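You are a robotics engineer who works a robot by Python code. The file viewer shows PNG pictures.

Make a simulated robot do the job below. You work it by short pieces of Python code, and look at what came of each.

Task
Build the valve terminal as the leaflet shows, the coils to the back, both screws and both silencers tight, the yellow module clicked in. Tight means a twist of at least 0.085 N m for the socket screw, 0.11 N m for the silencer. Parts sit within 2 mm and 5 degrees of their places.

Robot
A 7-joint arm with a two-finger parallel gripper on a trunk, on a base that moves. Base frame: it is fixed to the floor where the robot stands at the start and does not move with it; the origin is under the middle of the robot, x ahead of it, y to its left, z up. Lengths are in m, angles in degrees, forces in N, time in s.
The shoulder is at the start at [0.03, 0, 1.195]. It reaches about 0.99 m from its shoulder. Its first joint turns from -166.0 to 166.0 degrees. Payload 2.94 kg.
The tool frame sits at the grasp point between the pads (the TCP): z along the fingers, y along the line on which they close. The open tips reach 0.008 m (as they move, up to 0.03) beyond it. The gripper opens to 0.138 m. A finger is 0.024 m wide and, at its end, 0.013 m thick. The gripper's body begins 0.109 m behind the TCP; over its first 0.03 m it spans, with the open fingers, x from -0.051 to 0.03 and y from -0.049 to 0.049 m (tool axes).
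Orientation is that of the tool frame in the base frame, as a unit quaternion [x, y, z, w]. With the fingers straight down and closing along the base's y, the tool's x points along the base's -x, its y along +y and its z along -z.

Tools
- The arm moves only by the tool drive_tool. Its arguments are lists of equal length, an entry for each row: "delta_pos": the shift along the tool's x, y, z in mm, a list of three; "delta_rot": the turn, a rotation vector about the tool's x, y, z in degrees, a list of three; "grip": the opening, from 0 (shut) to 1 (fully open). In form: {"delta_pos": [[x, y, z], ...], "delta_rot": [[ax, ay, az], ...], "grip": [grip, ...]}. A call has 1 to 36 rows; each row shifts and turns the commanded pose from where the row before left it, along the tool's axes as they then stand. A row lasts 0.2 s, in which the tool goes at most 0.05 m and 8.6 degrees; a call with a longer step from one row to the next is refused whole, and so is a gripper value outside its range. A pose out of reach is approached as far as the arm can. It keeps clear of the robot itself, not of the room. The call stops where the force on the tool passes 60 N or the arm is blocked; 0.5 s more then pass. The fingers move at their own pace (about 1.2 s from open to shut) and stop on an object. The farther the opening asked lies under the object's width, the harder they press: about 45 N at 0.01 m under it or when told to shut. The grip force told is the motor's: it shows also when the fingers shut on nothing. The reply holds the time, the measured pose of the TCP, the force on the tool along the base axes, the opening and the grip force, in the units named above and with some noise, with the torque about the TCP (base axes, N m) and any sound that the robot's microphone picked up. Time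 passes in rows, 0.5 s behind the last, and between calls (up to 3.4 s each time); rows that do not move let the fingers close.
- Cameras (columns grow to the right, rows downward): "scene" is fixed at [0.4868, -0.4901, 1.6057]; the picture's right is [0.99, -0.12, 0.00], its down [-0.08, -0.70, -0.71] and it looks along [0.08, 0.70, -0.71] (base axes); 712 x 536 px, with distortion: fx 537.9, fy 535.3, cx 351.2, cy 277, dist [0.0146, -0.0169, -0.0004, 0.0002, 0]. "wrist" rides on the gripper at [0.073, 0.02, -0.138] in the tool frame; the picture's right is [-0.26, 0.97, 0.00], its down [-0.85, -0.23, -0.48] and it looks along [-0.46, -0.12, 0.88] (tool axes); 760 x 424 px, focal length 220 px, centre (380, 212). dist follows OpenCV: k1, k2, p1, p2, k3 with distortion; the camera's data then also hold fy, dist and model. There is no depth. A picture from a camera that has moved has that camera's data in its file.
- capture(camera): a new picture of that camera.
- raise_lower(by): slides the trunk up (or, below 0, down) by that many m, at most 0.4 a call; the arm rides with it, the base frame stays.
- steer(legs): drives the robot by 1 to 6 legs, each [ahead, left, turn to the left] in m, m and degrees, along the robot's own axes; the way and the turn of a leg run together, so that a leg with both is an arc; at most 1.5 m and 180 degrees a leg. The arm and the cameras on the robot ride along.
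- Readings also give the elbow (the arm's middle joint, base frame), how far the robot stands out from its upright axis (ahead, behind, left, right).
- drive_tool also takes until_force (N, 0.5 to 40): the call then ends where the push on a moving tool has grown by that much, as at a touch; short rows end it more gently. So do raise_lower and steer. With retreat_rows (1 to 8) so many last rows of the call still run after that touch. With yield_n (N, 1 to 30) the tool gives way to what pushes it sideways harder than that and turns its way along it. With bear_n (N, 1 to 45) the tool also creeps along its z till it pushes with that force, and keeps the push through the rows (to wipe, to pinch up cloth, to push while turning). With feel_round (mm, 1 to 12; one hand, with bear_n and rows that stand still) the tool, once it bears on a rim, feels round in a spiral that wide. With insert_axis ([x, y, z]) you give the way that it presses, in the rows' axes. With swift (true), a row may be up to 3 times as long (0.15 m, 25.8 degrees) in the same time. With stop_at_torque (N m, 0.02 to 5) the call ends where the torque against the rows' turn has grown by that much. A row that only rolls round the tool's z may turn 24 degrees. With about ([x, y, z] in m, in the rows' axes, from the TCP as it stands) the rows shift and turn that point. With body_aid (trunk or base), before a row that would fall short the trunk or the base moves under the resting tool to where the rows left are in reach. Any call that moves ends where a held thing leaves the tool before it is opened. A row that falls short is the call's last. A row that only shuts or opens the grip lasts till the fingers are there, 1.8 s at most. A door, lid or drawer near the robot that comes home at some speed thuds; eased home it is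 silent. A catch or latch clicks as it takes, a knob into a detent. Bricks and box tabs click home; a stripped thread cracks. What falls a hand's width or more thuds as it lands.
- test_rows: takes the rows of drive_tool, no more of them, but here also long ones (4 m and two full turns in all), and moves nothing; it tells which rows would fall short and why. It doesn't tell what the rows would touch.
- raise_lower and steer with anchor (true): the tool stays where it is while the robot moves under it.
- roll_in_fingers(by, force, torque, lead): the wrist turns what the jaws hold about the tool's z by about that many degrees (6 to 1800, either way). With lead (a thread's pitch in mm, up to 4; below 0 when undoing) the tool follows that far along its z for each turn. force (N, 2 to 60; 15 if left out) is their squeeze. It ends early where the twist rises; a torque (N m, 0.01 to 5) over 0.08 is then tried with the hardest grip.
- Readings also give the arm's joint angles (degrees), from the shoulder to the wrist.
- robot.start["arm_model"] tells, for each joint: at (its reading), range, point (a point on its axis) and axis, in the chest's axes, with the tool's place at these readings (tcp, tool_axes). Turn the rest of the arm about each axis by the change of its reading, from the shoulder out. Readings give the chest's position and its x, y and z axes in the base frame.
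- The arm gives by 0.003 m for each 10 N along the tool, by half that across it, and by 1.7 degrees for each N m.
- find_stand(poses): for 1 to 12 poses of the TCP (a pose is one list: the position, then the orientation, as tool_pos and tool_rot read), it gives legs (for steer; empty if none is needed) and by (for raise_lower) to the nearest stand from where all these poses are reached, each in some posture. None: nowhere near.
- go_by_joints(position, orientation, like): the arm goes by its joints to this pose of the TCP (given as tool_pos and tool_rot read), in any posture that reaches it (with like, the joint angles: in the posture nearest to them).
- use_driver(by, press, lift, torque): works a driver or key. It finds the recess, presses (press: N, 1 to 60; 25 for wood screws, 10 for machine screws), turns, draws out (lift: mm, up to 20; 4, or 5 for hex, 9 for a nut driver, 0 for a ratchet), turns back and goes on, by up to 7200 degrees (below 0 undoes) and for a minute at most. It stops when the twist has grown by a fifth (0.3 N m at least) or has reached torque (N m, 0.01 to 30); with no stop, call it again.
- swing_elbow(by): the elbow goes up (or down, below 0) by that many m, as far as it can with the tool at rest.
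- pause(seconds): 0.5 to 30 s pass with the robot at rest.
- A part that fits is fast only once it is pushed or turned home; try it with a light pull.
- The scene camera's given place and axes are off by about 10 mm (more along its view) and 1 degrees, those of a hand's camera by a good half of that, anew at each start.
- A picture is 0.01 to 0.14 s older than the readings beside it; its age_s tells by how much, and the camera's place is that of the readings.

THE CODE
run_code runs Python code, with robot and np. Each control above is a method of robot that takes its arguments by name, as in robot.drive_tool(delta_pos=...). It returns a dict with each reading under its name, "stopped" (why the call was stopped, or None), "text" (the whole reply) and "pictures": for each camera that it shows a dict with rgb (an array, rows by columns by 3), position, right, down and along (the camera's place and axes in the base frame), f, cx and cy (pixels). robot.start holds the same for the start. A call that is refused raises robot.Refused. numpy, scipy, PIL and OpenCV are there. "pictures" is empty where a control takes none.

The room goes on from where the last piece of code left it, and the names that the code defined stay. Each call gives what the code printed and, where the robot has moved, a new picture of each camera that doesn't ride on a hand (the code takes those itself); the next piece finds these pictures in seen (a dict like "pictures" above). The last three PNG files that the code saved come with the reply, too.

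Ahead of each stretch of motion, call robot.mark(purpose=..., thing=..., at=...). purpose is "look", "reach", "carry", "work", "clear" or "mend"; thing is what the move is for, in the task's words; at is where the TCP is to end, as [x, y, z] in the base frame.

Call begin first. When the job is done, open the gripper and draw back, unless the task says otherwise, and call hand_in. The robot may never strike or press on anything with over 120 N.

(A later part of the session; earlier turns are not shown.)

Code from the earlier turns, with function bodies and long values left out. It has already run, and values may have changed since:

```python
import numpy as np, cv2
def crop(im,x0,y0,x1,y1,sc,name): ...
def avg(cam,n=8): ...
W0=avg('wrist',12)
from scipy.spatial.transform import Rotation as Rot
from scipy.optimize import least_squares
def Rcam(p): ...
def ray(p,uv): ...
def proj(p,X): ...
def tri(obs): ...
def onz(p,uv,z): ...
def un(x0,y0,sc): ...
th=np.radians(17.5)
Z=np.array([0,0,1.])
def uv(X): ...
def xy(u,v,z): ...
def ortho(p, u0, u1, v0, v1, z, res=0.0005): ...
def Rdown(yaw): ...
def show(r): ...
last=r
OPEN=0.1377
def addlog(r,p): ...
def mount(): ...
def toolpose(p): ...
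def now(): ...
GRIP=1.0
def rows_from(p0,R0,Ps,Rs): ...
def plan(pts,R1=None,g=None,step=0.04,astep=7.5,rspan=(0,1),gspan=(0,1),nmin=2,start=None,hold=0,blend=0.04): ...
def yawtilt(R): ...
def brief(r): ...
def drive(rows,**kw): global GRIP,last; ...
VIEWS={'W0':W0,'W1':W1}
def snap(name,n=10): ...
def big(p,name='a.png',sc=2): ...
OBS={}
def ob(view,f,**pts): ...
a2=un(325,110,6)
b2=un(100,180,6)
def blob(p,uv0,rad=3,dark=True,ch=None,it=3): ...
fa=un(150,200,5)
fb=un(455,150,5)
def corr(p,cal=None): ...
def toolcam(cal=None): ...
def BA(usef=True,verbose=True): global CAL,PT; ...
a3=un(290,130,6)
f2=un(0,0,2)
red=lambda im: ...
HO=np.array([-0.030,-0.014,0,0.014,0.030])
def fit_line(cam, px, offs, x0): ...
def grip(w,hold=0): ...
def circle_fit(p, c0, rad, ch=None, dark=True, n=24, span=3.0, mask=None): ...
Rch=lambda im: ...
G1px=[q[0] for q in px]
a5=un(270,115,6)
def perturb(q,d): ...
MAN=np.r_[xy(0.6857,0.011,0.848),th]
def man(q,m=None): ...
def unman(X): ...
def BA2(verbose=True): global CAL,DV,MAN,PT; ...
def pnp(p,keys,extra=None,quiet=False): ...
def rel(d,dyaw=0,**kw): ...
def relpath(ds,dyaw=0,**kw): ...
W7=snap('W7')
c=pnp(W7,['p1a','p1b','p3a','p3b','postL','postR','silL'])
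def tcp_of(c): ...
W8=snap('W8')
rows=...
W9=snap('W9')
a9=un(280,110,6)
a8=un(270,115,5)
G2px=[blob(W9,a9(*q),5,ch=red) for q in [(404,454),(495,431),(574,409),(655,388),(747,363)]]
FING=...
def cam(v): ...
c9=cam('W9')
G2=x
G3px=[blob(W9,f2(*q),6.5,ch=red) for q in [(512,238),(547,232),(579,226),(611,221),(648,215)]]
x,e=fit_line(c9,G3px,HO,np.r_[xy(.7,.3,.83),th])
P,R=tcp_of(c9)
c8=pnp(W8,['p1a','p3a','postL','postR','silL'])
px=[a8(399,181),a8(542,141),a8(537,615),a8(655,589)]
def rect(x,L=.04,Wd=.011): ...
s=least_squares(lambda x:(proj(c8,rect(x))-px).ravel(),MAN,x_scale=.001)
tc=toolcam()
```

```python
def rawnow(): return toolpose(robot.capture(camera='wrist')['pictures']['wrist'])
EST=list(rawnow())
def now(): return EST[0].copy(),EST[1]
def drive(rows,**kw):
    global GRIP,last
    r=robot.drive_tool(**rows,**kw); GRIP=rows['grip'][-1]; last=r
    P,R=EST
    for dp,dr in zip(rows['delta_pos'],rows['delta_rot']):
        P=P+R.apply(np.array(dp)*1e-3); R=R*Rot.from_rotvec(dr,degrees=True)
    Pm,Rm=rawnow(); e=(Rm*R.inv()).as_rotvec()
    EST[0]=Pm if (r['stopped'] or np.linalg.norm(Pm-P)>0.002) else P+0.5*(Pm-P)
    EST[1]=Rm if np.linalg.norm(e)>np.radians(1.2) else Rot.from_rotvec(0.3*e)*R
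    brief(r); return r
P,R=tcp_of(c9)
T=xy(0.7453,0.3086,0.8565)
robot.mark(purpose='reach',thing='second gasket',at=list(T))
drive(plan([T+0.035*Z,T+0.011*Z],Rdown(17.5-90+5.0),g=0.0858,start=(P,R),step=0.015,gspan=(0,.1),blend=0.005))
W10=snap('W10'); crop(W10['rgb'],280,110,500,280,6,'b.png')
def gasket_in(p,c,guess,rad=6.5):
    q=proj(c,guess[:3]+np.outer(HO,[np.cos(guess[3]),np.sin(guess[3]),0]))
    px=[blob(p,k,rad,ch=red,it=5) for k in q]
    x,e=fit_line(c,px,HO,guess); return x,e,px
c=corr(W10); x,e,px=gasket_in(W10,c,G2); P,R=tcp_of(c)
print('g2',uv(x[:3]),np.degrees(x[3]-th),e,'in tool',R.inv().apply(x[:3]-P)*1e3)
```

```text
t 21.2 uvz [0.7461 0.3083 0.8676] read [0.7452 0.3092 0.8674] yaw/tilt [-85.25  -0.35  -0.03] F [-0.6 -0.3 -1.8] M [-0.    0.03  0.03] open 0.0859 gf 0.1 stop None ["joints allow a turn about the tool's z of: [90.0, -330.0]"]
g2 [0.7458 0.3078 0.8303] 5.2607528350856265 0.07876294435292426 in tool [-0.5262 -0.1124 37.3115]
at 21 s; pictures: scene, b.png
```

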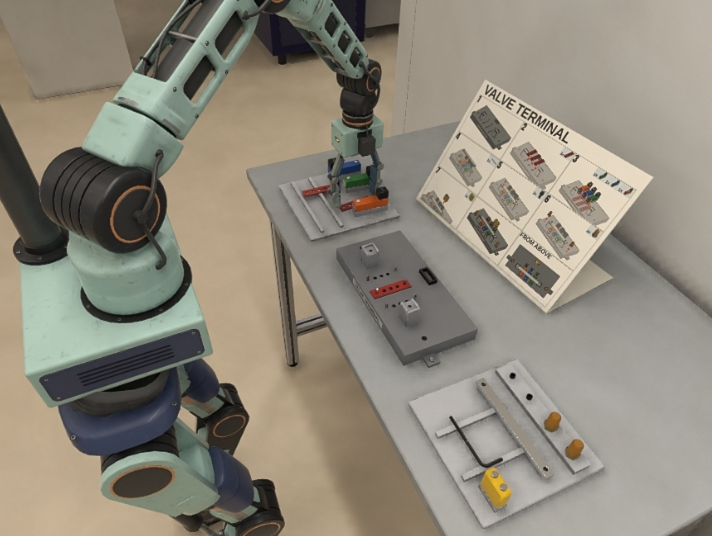

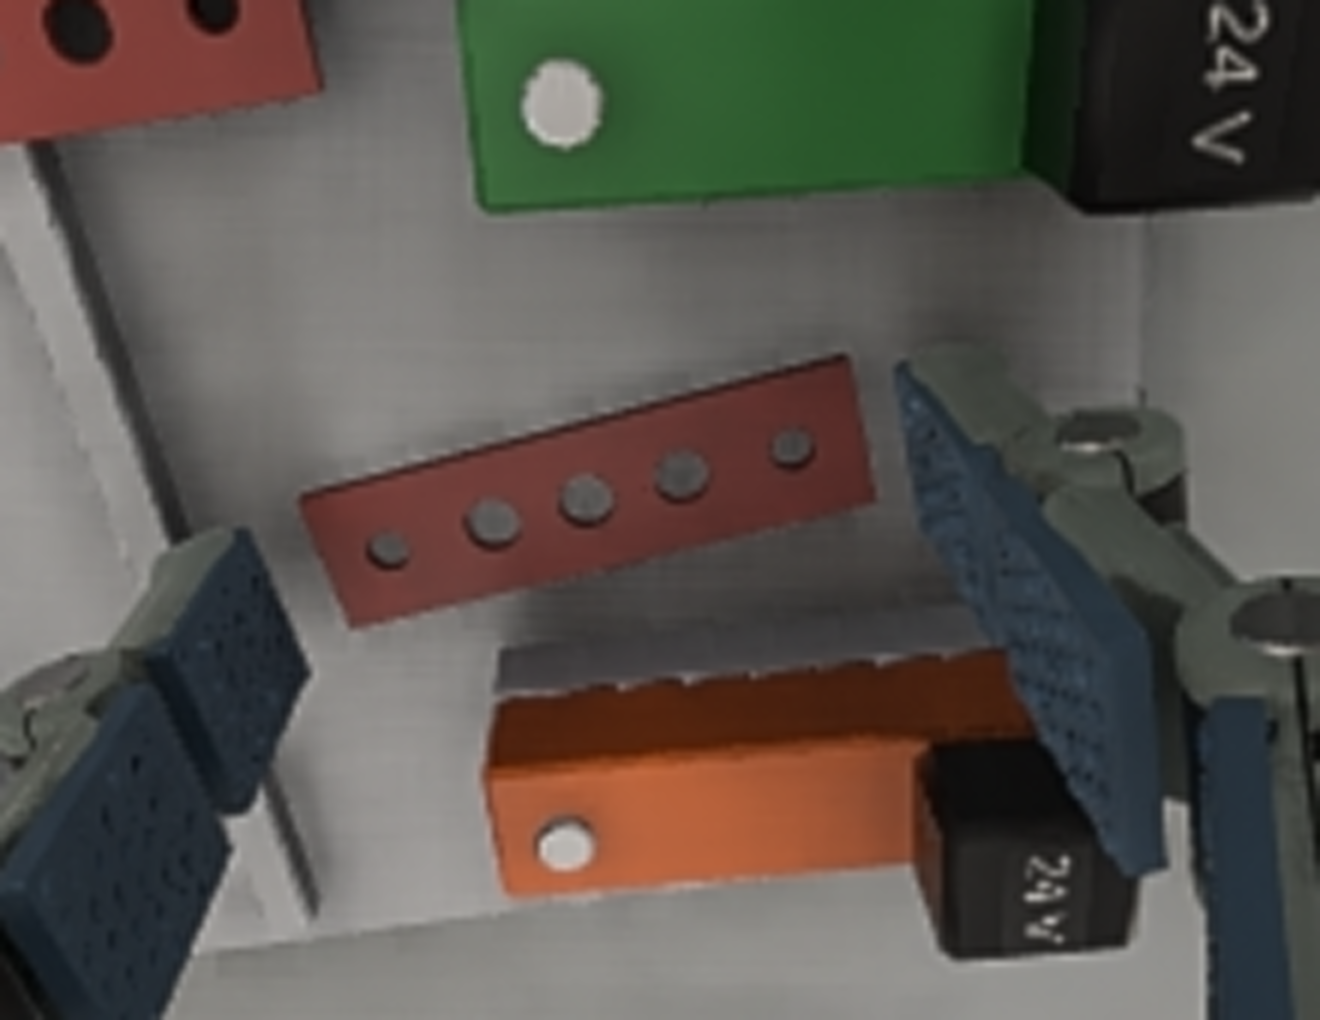

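```python
drive(relpath([[0.3,-0.3,-2],[0.3,-0.3,-13.5]],0.4,step=0.002,rspan=(0,.3),blend=0.001),until_force=3)
W11=snap('W11'); c=corr(W11); x,e,px=gasket_in(W11,c,G2); P,R=tcp_of(c); gt=R.inv().apply(x[:3]-P)*1e3
print('g2',uv(x[:3]),np.degrees(x[3]-th),e,'in tool',gt)
if gt[2]<27.5:
    grip(0.074)
    W12=snap('W12'); c=corr(W12); x,e,px=gasket_in(W12,c,x); P,R=tcp_of(c); gt=R.inv().apply(x[:3]-P)*1e3
    print('g2',uv(x[:3]),np.degrees(x[3]-th),e,'in tool',gt); crop(W12['rgb'],280,110,500,280,6,'b.png')
```

```text
t 23.4 uvz [0.7462 0.3059 0.8554] read [0.7459 0.3078 0.8547] yaw/tilt [-84.7   -0.33  -0.04] F [-0.1 -0.6  0.9] M [0.   0.04 0.04] open 0.0859 gf 0.0 stop None ["joints allow a turn about the tool's z of: [90.0, -330.0]"]
g2 [0.7454 0.3062 0.8322] 5.3202585216070295 0.05327335837567593 in tool [ 0.3692 -0.601  23.2653]
t 24.2 uvz [0.7462 0.308  0.8557] read [0.7468 0.3074 0.8552] yaw/tilt [-84.71  -0.18  -0.1 ] F [1.9 0.1 2.1] M [-0.02 -0.1   0.  ] open 0.0799 gf 24.4 stop None ['mean force: [0.68, 0.2, 1.44]', "joints allow a turn about the tool's z of: [90.0, -330.0]"]
g2 [0.7463 0.3084 0.8313] 5.611216317012758 0.07907159950387753 in tool [ 0.3662  0.2174 24.3436]
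at 24 s; pictures: scene, b.png
```

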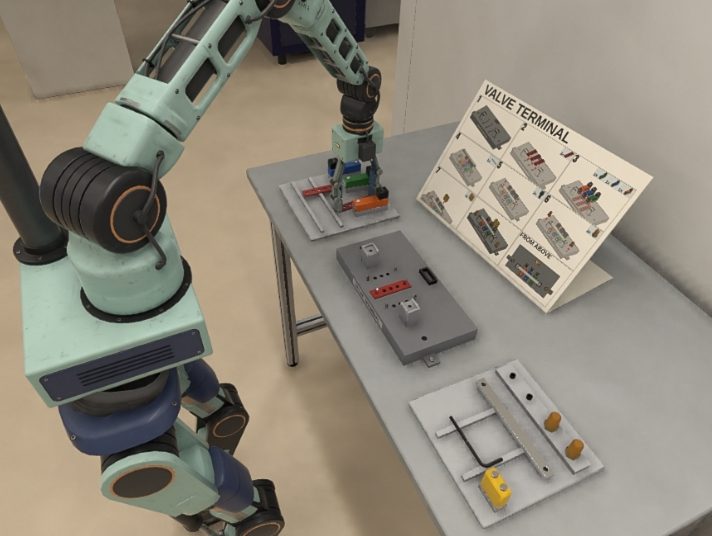

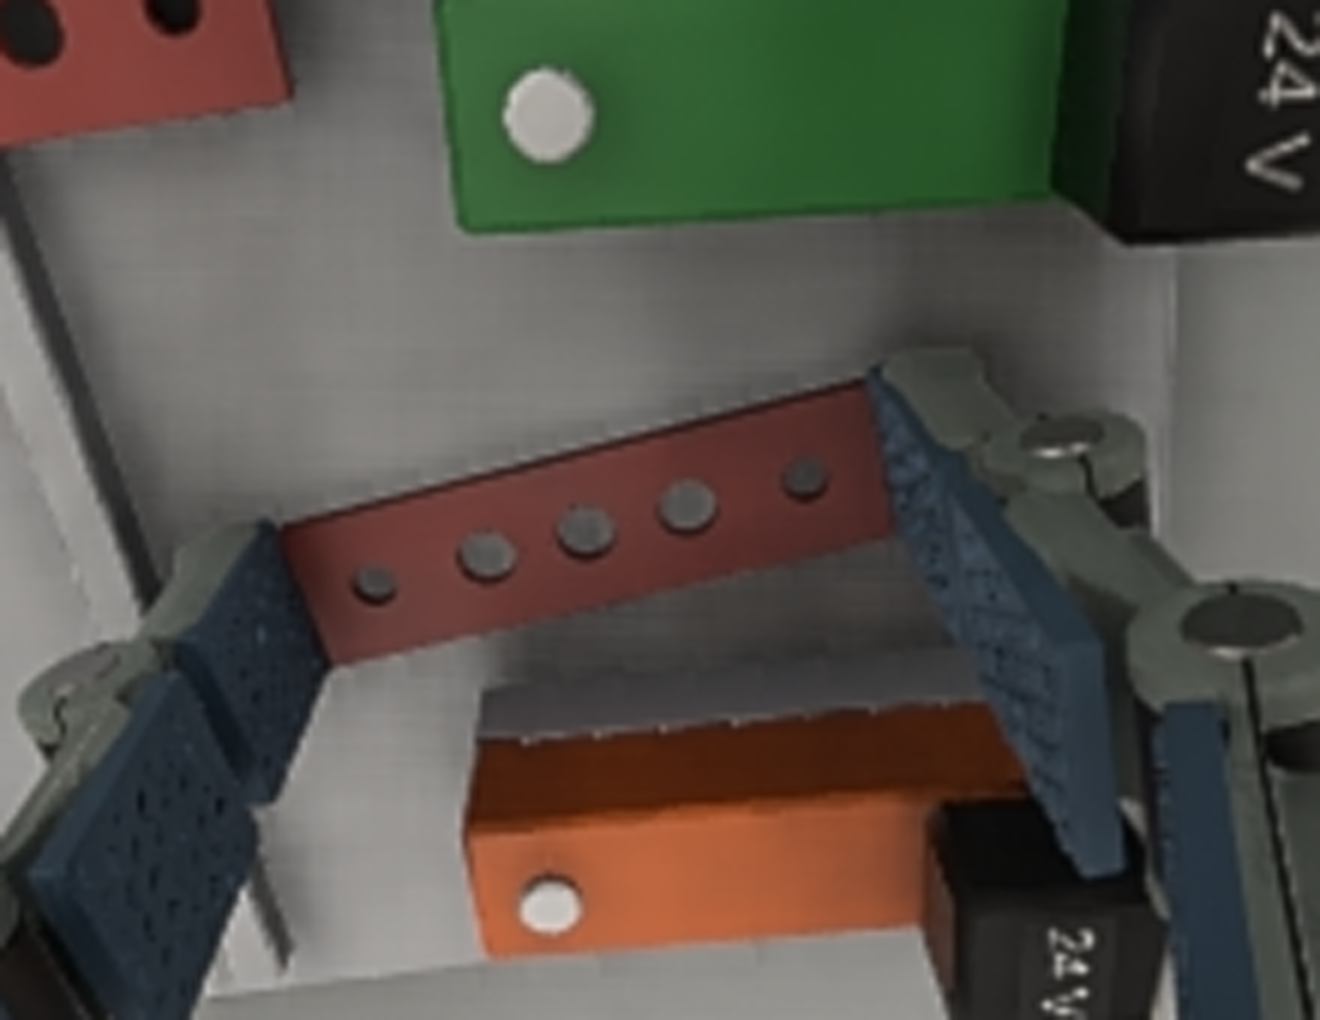

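```python
Gpx=px
YM=np.degrees(MAN[3])
T=man([0,0.040,0.021+0.0243])
robot.mark(purpose='carry',thing='second gasket',at=list(man([0,0.04,0.026])))
p0=now()[0]
drive(plan([np.r_[p0[:2],0.955],np.r_[T[:2],0.955],T],Rdown(YM-90-0.3),rspan=(.2,.8),hold=1,blend=0.03))
W13=snap('W13'); big(W13); crop(W13['rgb'],280,110,500,280,6,'b.png')
```

```text
t 25.7 uvz [0.7349 0.2607 0.9553] read [0.7356 0.2599 0.9534] yaw/tilt [-85.74   0.02   0.15] F [ 0.4 -0.8  0.1] M [-0.03  0.02 -0.05] open 0.0739 gf 0.0 stop stopped in row 5: the held thing left the tool; the commanded pose is now the measured one ["joints allow a turn about the tool's z of: [100.0, -330.0]", 'stopped in row 5: the held thing left the tool; the commanded pose is now the measured one']
at 26 s; pictures: scene, a.png, b.png
```

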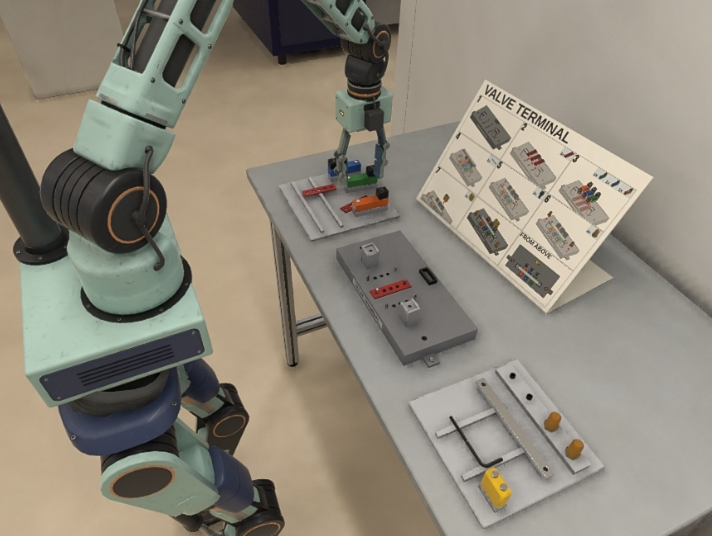

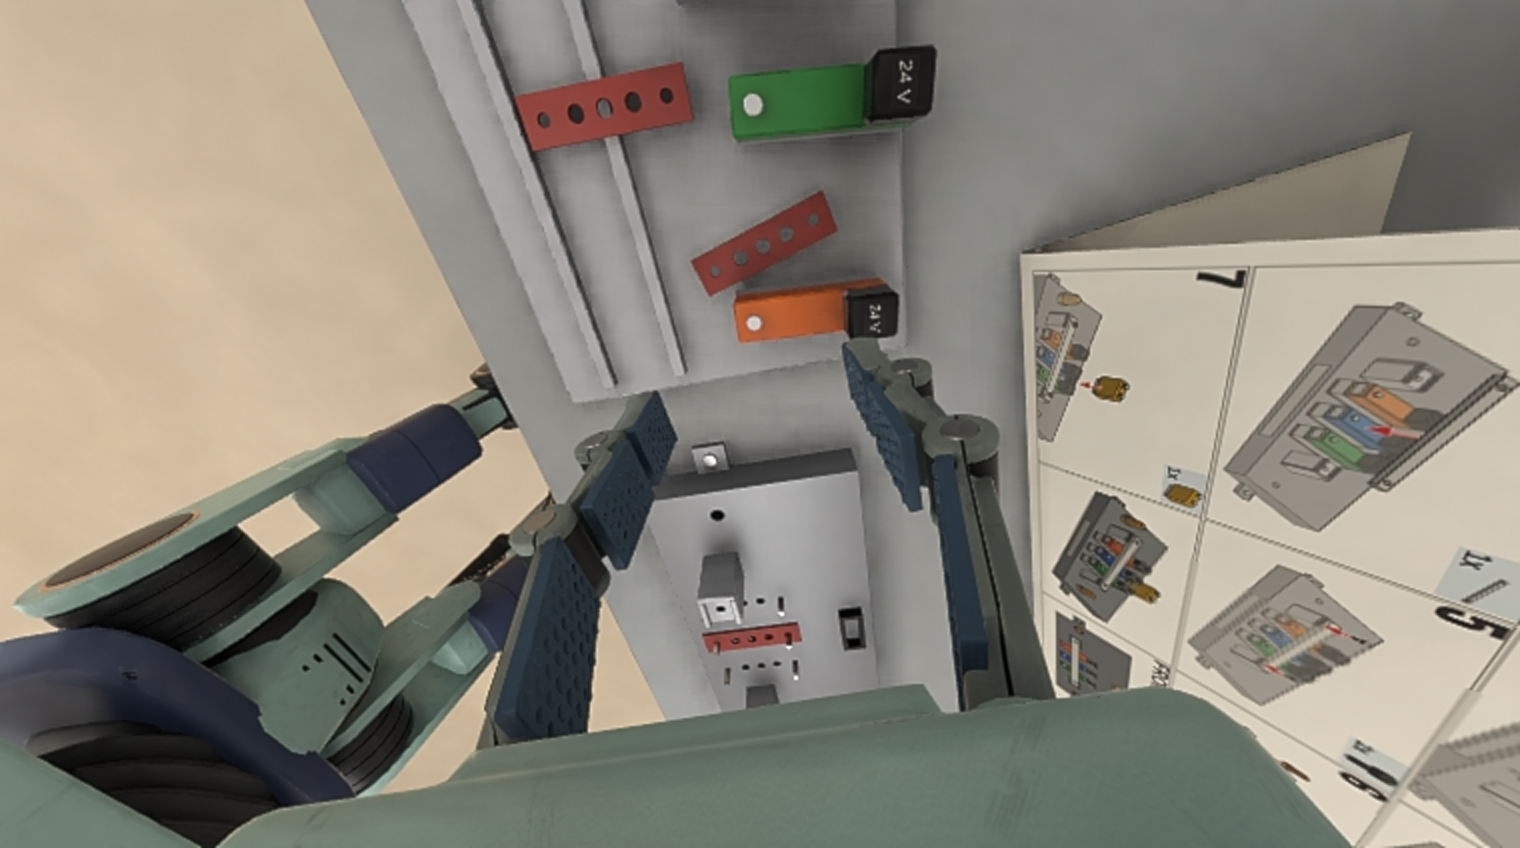

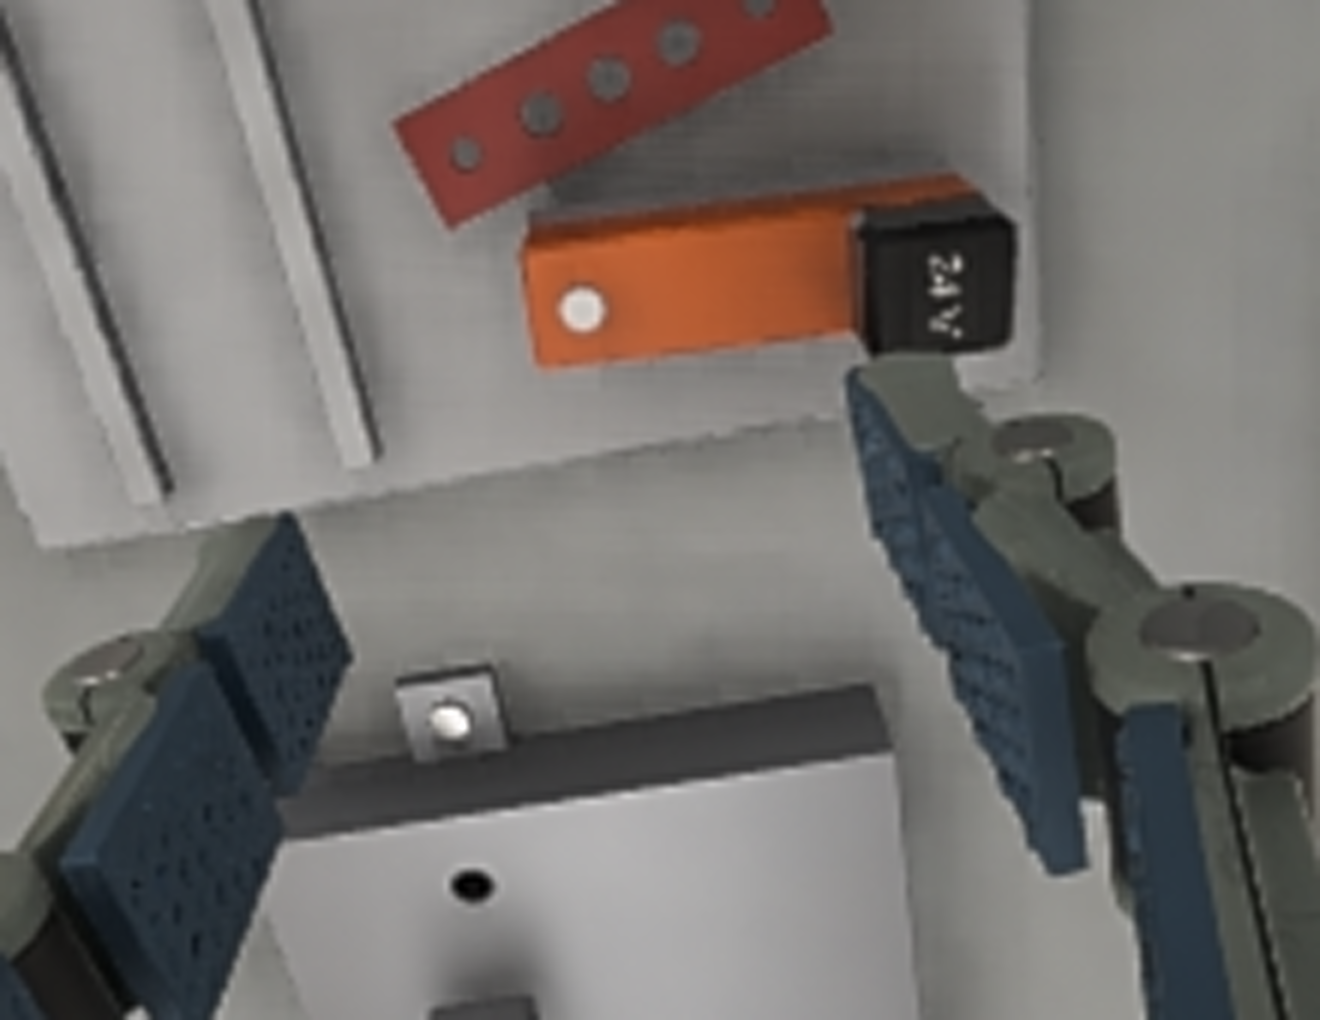

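```python
c=corr(W13)
px=[blob(W13,f2(*q),5,ch=red) for q in [(715,271),(741,258),(763,246),(786,234),(813,220)]]
G2,e=fit_line(c,px,HO,G2); print(uv(G2[:3]),np.degrees(G2[3]-th),e)
T=np.r_[G2[:2],0.8555]
robot.mark(purpose='mend',thing='second gasket',at=list(T))
drive(plan([T+0.075*Z,T+0.014*Z],Rdown(np.degrees(G2[3])-90),g=0.0858,step=0.03,gspan=(0,.4),rspan=(0,.5),blend=0.02,hold=1))
W14=snap('W14'); crop(W14['rgb'],280,110,500,280,6,'b.png')
c=corr(W14); x,e,px=gasket_in(W14,c,G2); P,R=tcp_of(c)
print('g2',uv(x[:3]),np.degrees(x[3]-th),e,'in tool',R.inv().apply(x[:3]-P)*1e3, 'est',yawtilt(EST[1]))
crop(W12['rgb'],305,185,350,230,16,'a.png')
crop(W0['rgb'],255,208,305,250,16,'c.png')
```

```text
[0.7468 0.3058 0.8313] 15.41125661254552 0.06372234946288774
t 27.5 uvz [0.7466 0.3045 0.8684] read [0.7471 0.3056 0.8681] yaw/tilt [-74.7    0.17  -0.15] F [-0.2 -0.8  0.3] M [-0.01 -0.04 -0.01] open 0.0858 gf 0.0 stop None ["joints allow a turn about the tool's z of: [100.0, -320.0]"]
g2 [0.7475 0.3054 0.832 ] 15.426895918052892 0.07383762186763199 in tool [ 0.7663  1.0597 36.431 ] est [-74.6218   0.05    -0.0435]
at 27 s; pictures: scene, b.png, a.png, c.png
```

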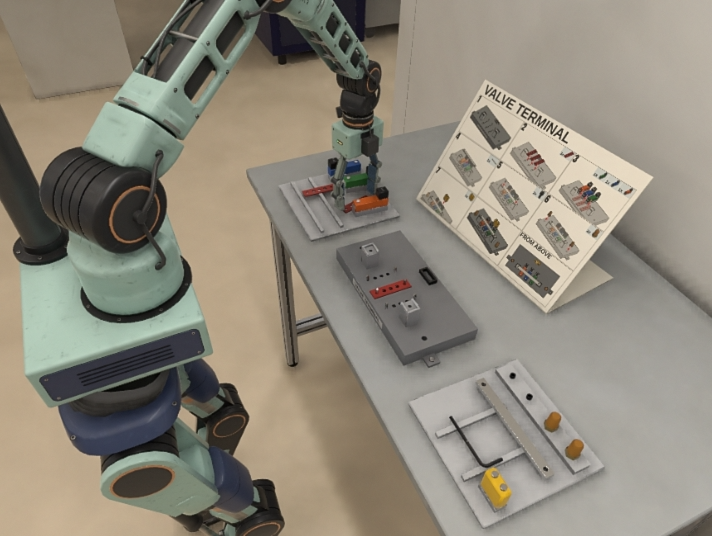

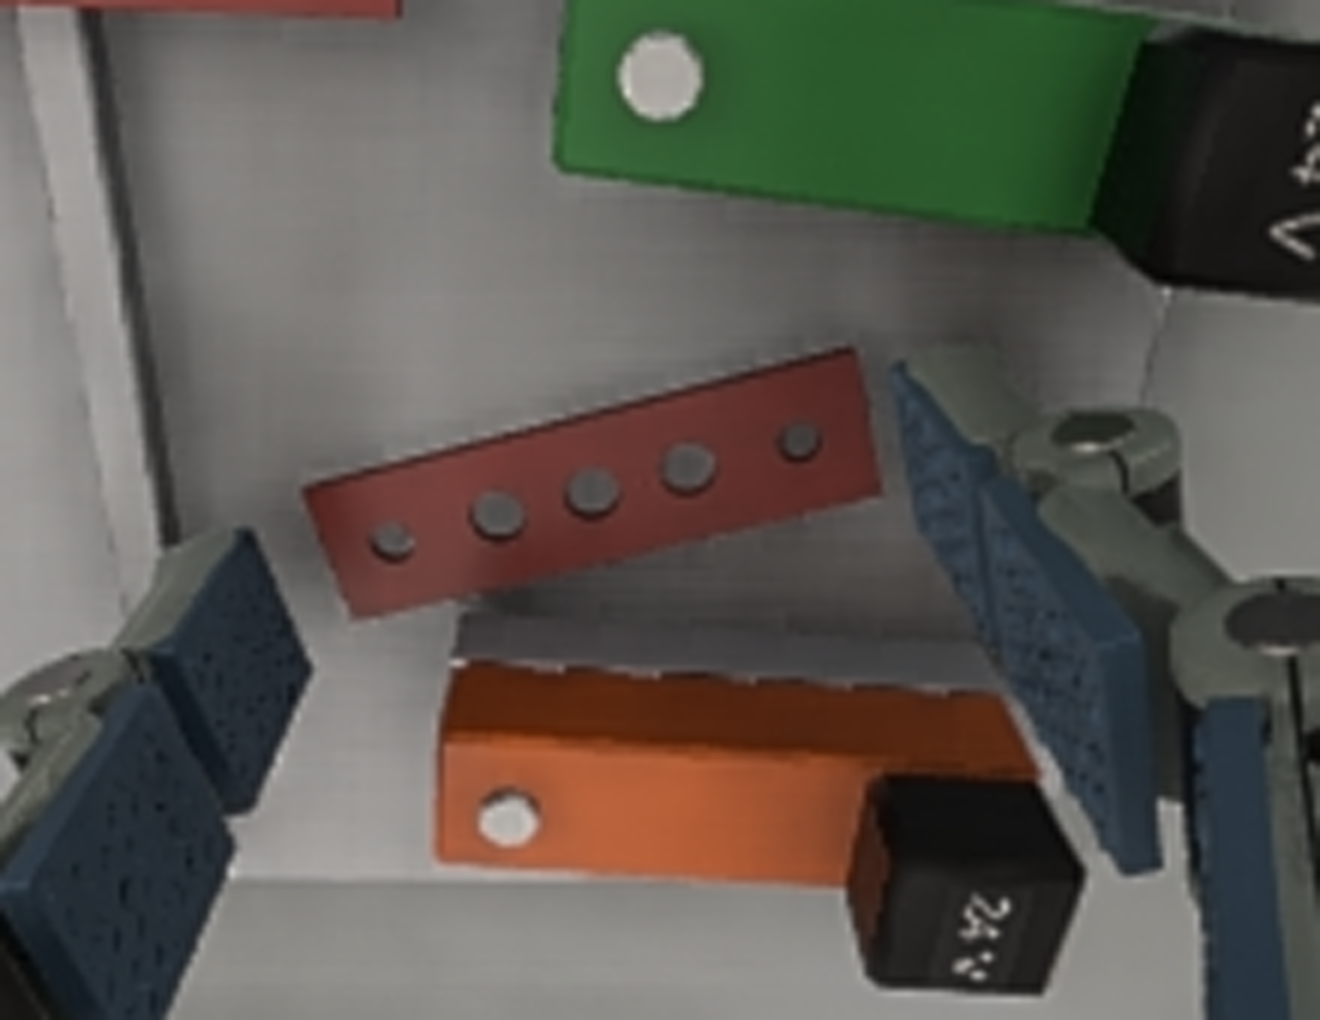

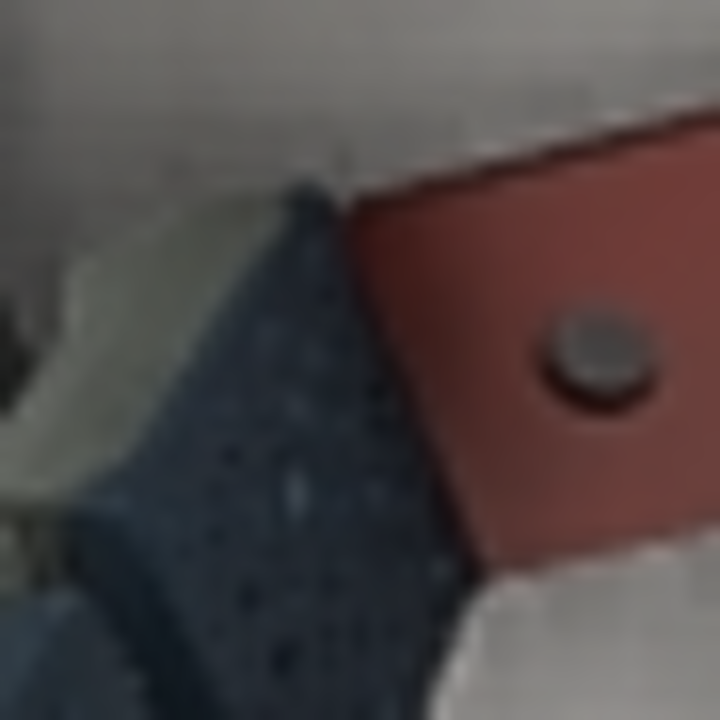

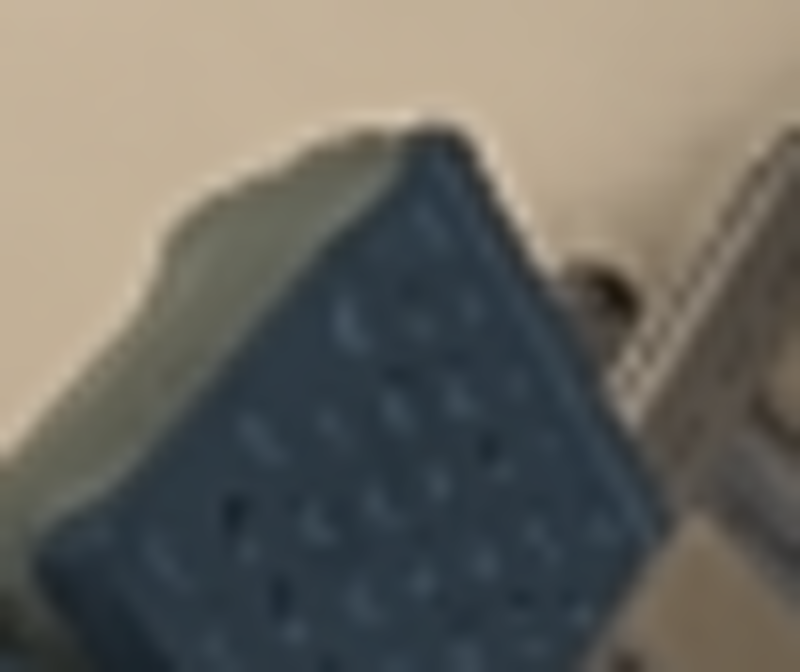

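```python
def toolrows(ds,g=None,rots=None):
    g=GRIP if g is None else g/OPEN
    return dict(delta_pos=[list(map(float,d)) for d in ds],delta_rot=rots or [[0,0,0]]*len(ds),grip=[g]*len(ds))
drive(toolrows([[0.5,0.9,3],[0,0,4],[0,0,3],[0,0,2],[0,0,1.5],[0,0,1],[0,0,1],[0,0,0],[0,0,0],[0,0,0]]))
W15=snap('W15'); crop(W15['rgb'],280,110,500,280,6,'b.png')
c=corr(W15); x,e,px=gasket_in(W15,c,G2); P,R=tcp_of(c)
print('g2',uv(x[:3]),np.degrees(x[3]-th),e,'in tool',R.inv().apply(x[:3]-P)*1e3, 'M tool',R.inv().apply(last['moment']),'F tool',R.inv().apply(last['wrist_force']))
```

```text
t 29.5 uvz [0.7494 0.3061 0.8543] read [0.748  0.307  0.8538] yaw/tilt [-74.55   0.01  -0.08] F [-0.3 -0.1  1.1] M [0.02 0.09 0.  ] open 0.0858 gf 0.5 stop None ['mean force: [0.44, 0.18, 2.29]', "joints allow a turn about the tool's z of: [100.0, -320.0]"]
g2 [0.7487 0.3058 0.8315] 15.52428926269677 0.09547341250628368 in tool [-0.0163 -0.774  22.7803] M tool [ 0.081   0.0406 -0.0001] F tool [-0.0606 -0.2769 -1.0998]
at 30 s; pictures: scene, b.png
```

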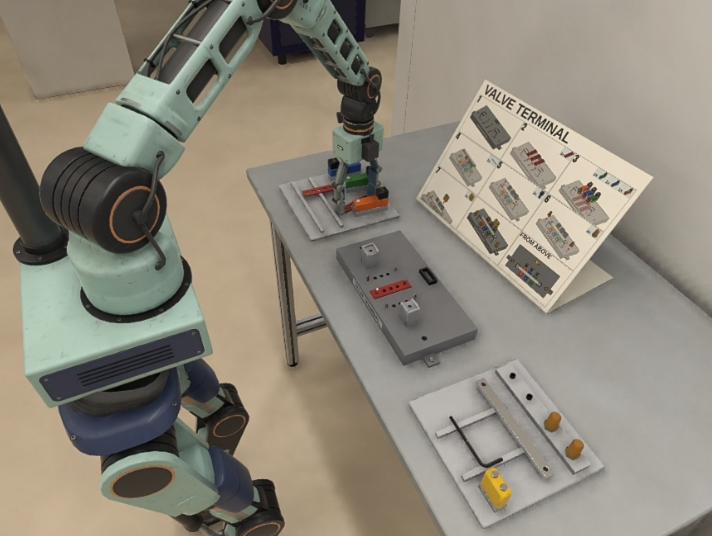

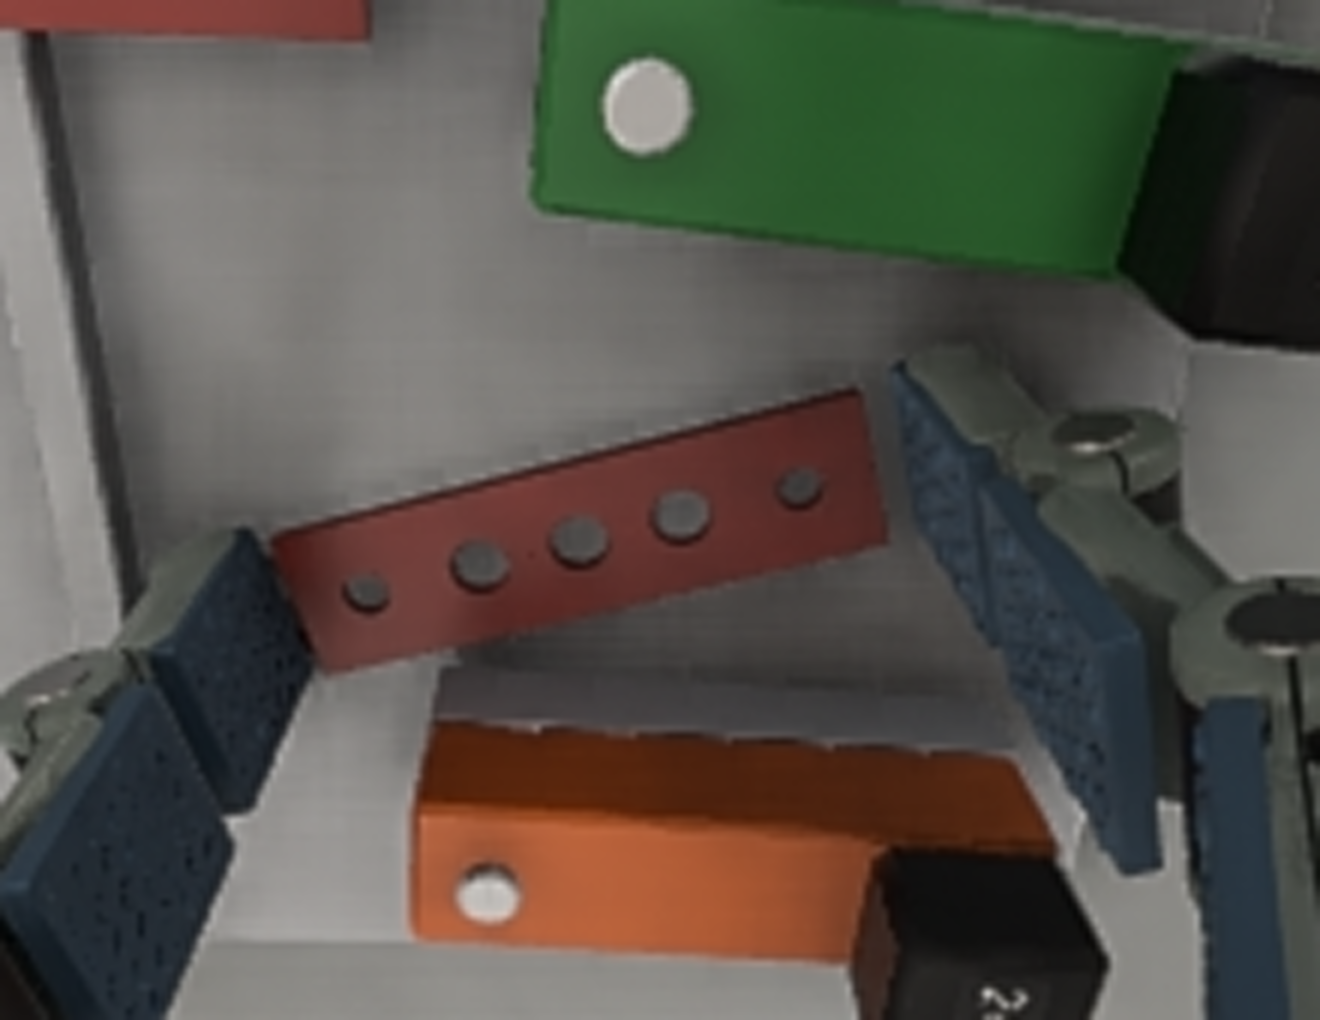

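```python
rows=toolrows([[0,-0.6,1.2],[0,0,0.6],[0,0,0],[0,0,0],[0,0,0],[0,0,0]],0.076); rows['grip'][0]=0.0825/OPEN
drive(rows)
W16=snap('W16'); crop(W16['rgb'],280,110,500,280,6,'b.png')
c=corr(W16); x,e,px=gasket_in(W16,c,x); P,R=tcp_of(c); px16=px
print('g2',uv(x[:3]),np.degrees(x[3]-th),e,'in tool',R.inv().apply(x[:3]-P)*1e3, 'M tool',R.inv().apply(last['moment']),'F tool',R.inv().apply(last['wrist_force']))
print(np.array(px)-Gpx)
```

```text
t 31.0 uvz [0.7472 0.3046 0.8558] read [0.7469 0.3063 0.8548] yaw/tilt [-74.64   0.06   0.  ] F [-0.8 -0.7  7.6] M [-0.04  0.11 -0.01] open 0.0799 gf 14.7 stop None ['mean force: [-0.73, -0.67, 7.28]', "joints allow a turn about the tool's z of: [100.0, -320.0]"]
g2 [0.7474 0.3047 0.8318] 15.449211971042317 0.08771941249511858 in tool [ 0.0385  0.2614 24.0022] M tool [ 0.1136 -0.01    0.01  ] F tool [-0.4318 -0.9847 -7.6009]
[[0.0423 0.4526]
 [0.1525 0.4537]
 [0.1186 0.6129]
 [0.1572 0.5231]
 [0.228  0.5995]]
at 31 s; pictures: scene, b.png
```

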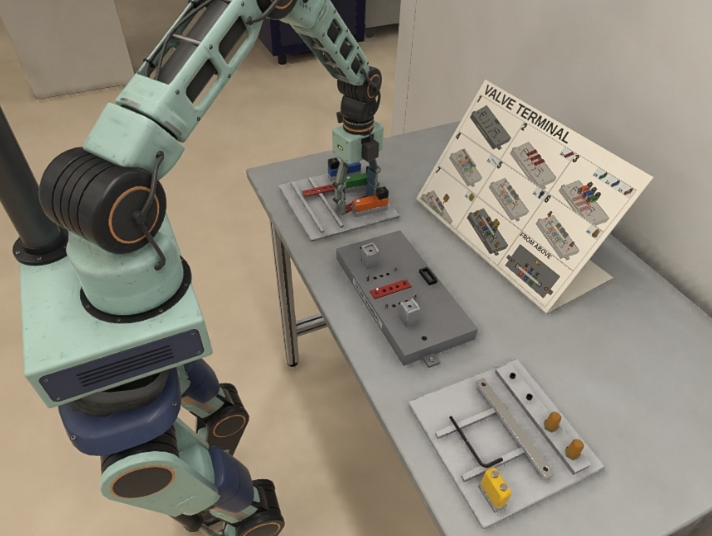

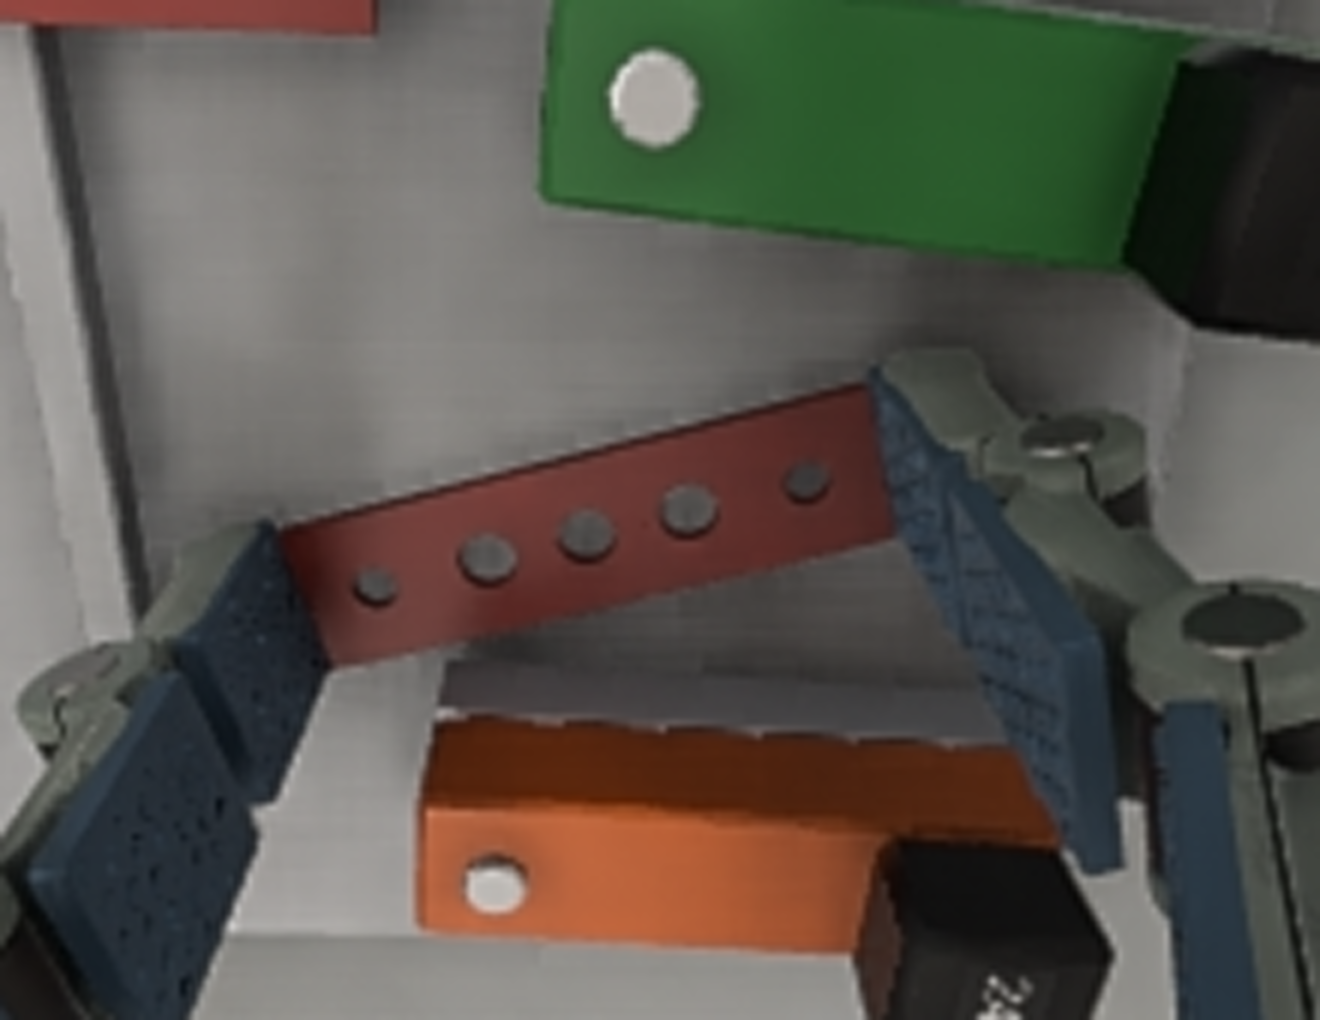

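```python
robot.mark(purpose='carry',thing='second gasket',at=list(man([0,0.04,0.026])))
drive(toolrows([[0,0,-2],[0,0,-2],[0.5,0,-3],[1,0,-4],[1,0,-5],[0.5,0,-4]]))
W17=snap('W17'); crop(W17['rgb'],280,110,500,280,6,'b.png')
px=[blob(W17,k,6.5,ch=red,it=5) for k in px16]; print(np.array(px)-px16)
```

```text
t 32.7 uvz [0.7472 0.3075 0.8706] read [0.7461 0.3094 0.8701] yaw/tilt [-74.6    0.02   0.  ] F [-0.1 -0.6  0.5] M [ 0.02  0.   -0.02] open 0.0799 gf 14.0 stop None ["joints allow a turn about the tool's z of: [100.0, -320.0]"]
[[-0.0033 -0.0562]
 [-0.16   -0.0365]
 [-0.0377  0.0185]
 [ 0.0114 -0.0241]
 [ 0.0567  0.0213]]
at 33 s; pictures: scene, b.png
```

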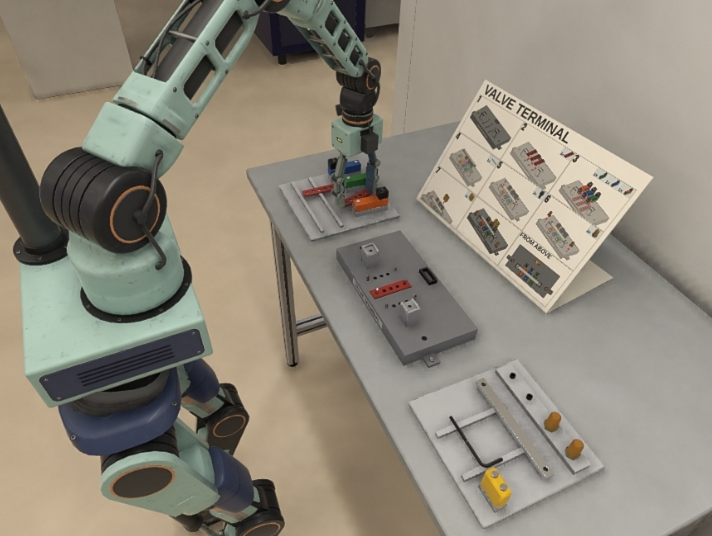

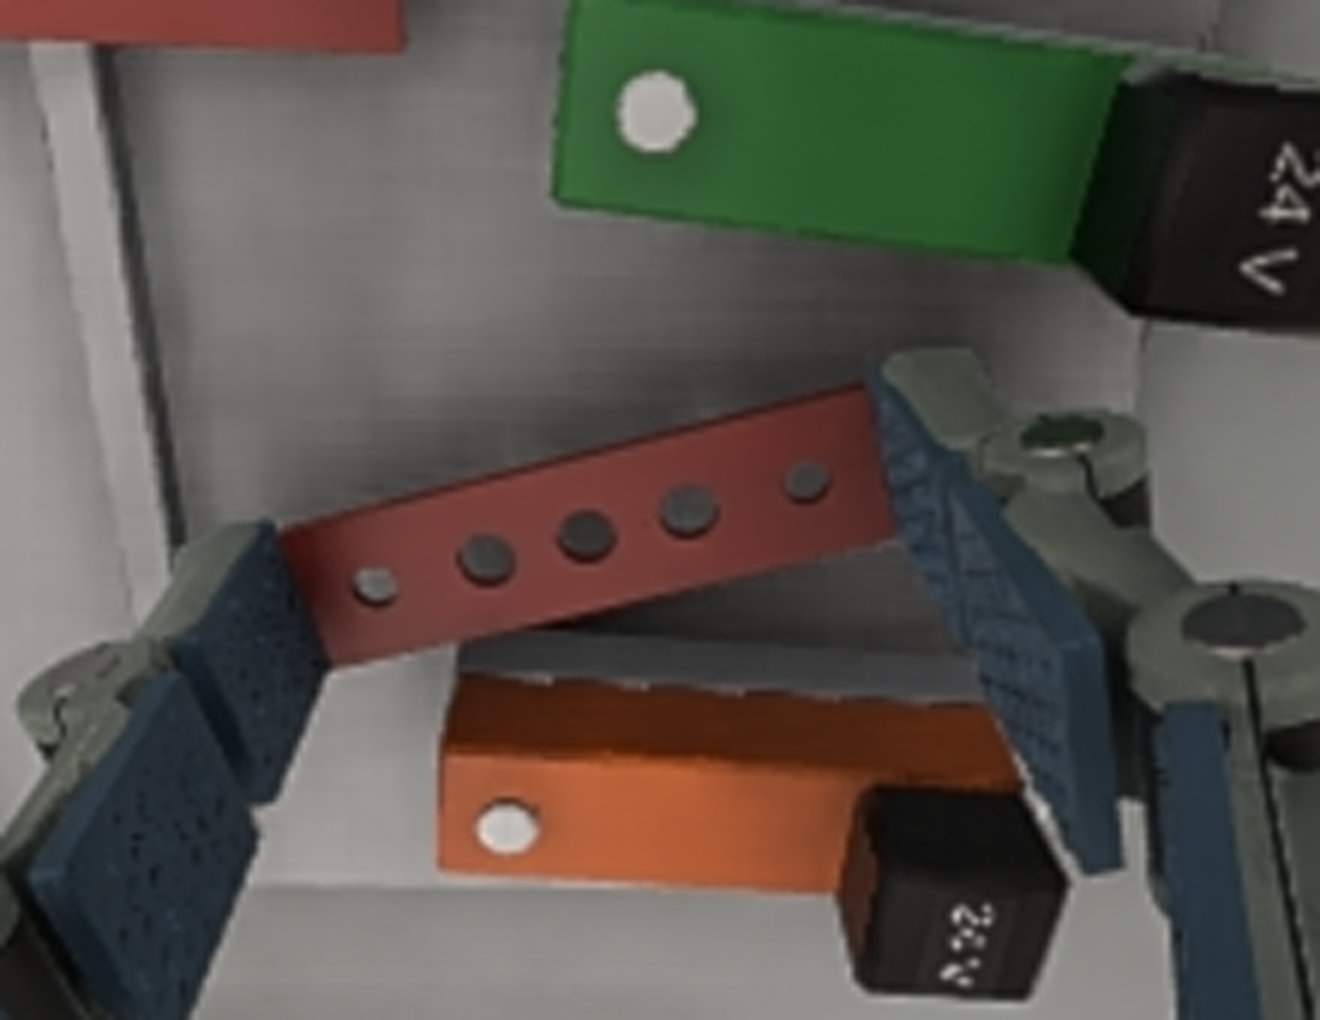

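```python
T=man([0,0.040,0.021+0.024])
p0=now()[0]
drive(plan([np.r_[p0[:2],0.94],np.r_[T[:2],0.94],T],Rdown(YM-90-0.1),rspan=(.15,.8),hold=1,blend=0.025,step=0.022))
W18=snap('W18'); big(W18); crop(W18['rgb'],280,110,500,280,6,'b.png')
```

```text
t 36.7 uvz [0.6819 0.0529 0.8967] read [0.6823 0.0544 0.8959] yaw/tilt [-90.57  -0.03   0.  ] F [ 0.4 -0.7 -0.5] M [-0.01  0.01  0.01] open 0.0799 gf 14.6 stop None ["joints allow a turn about the tool's z of: [130.0, -320.0]"]
at 37 s; pictures: scene, a.png, b.png
```

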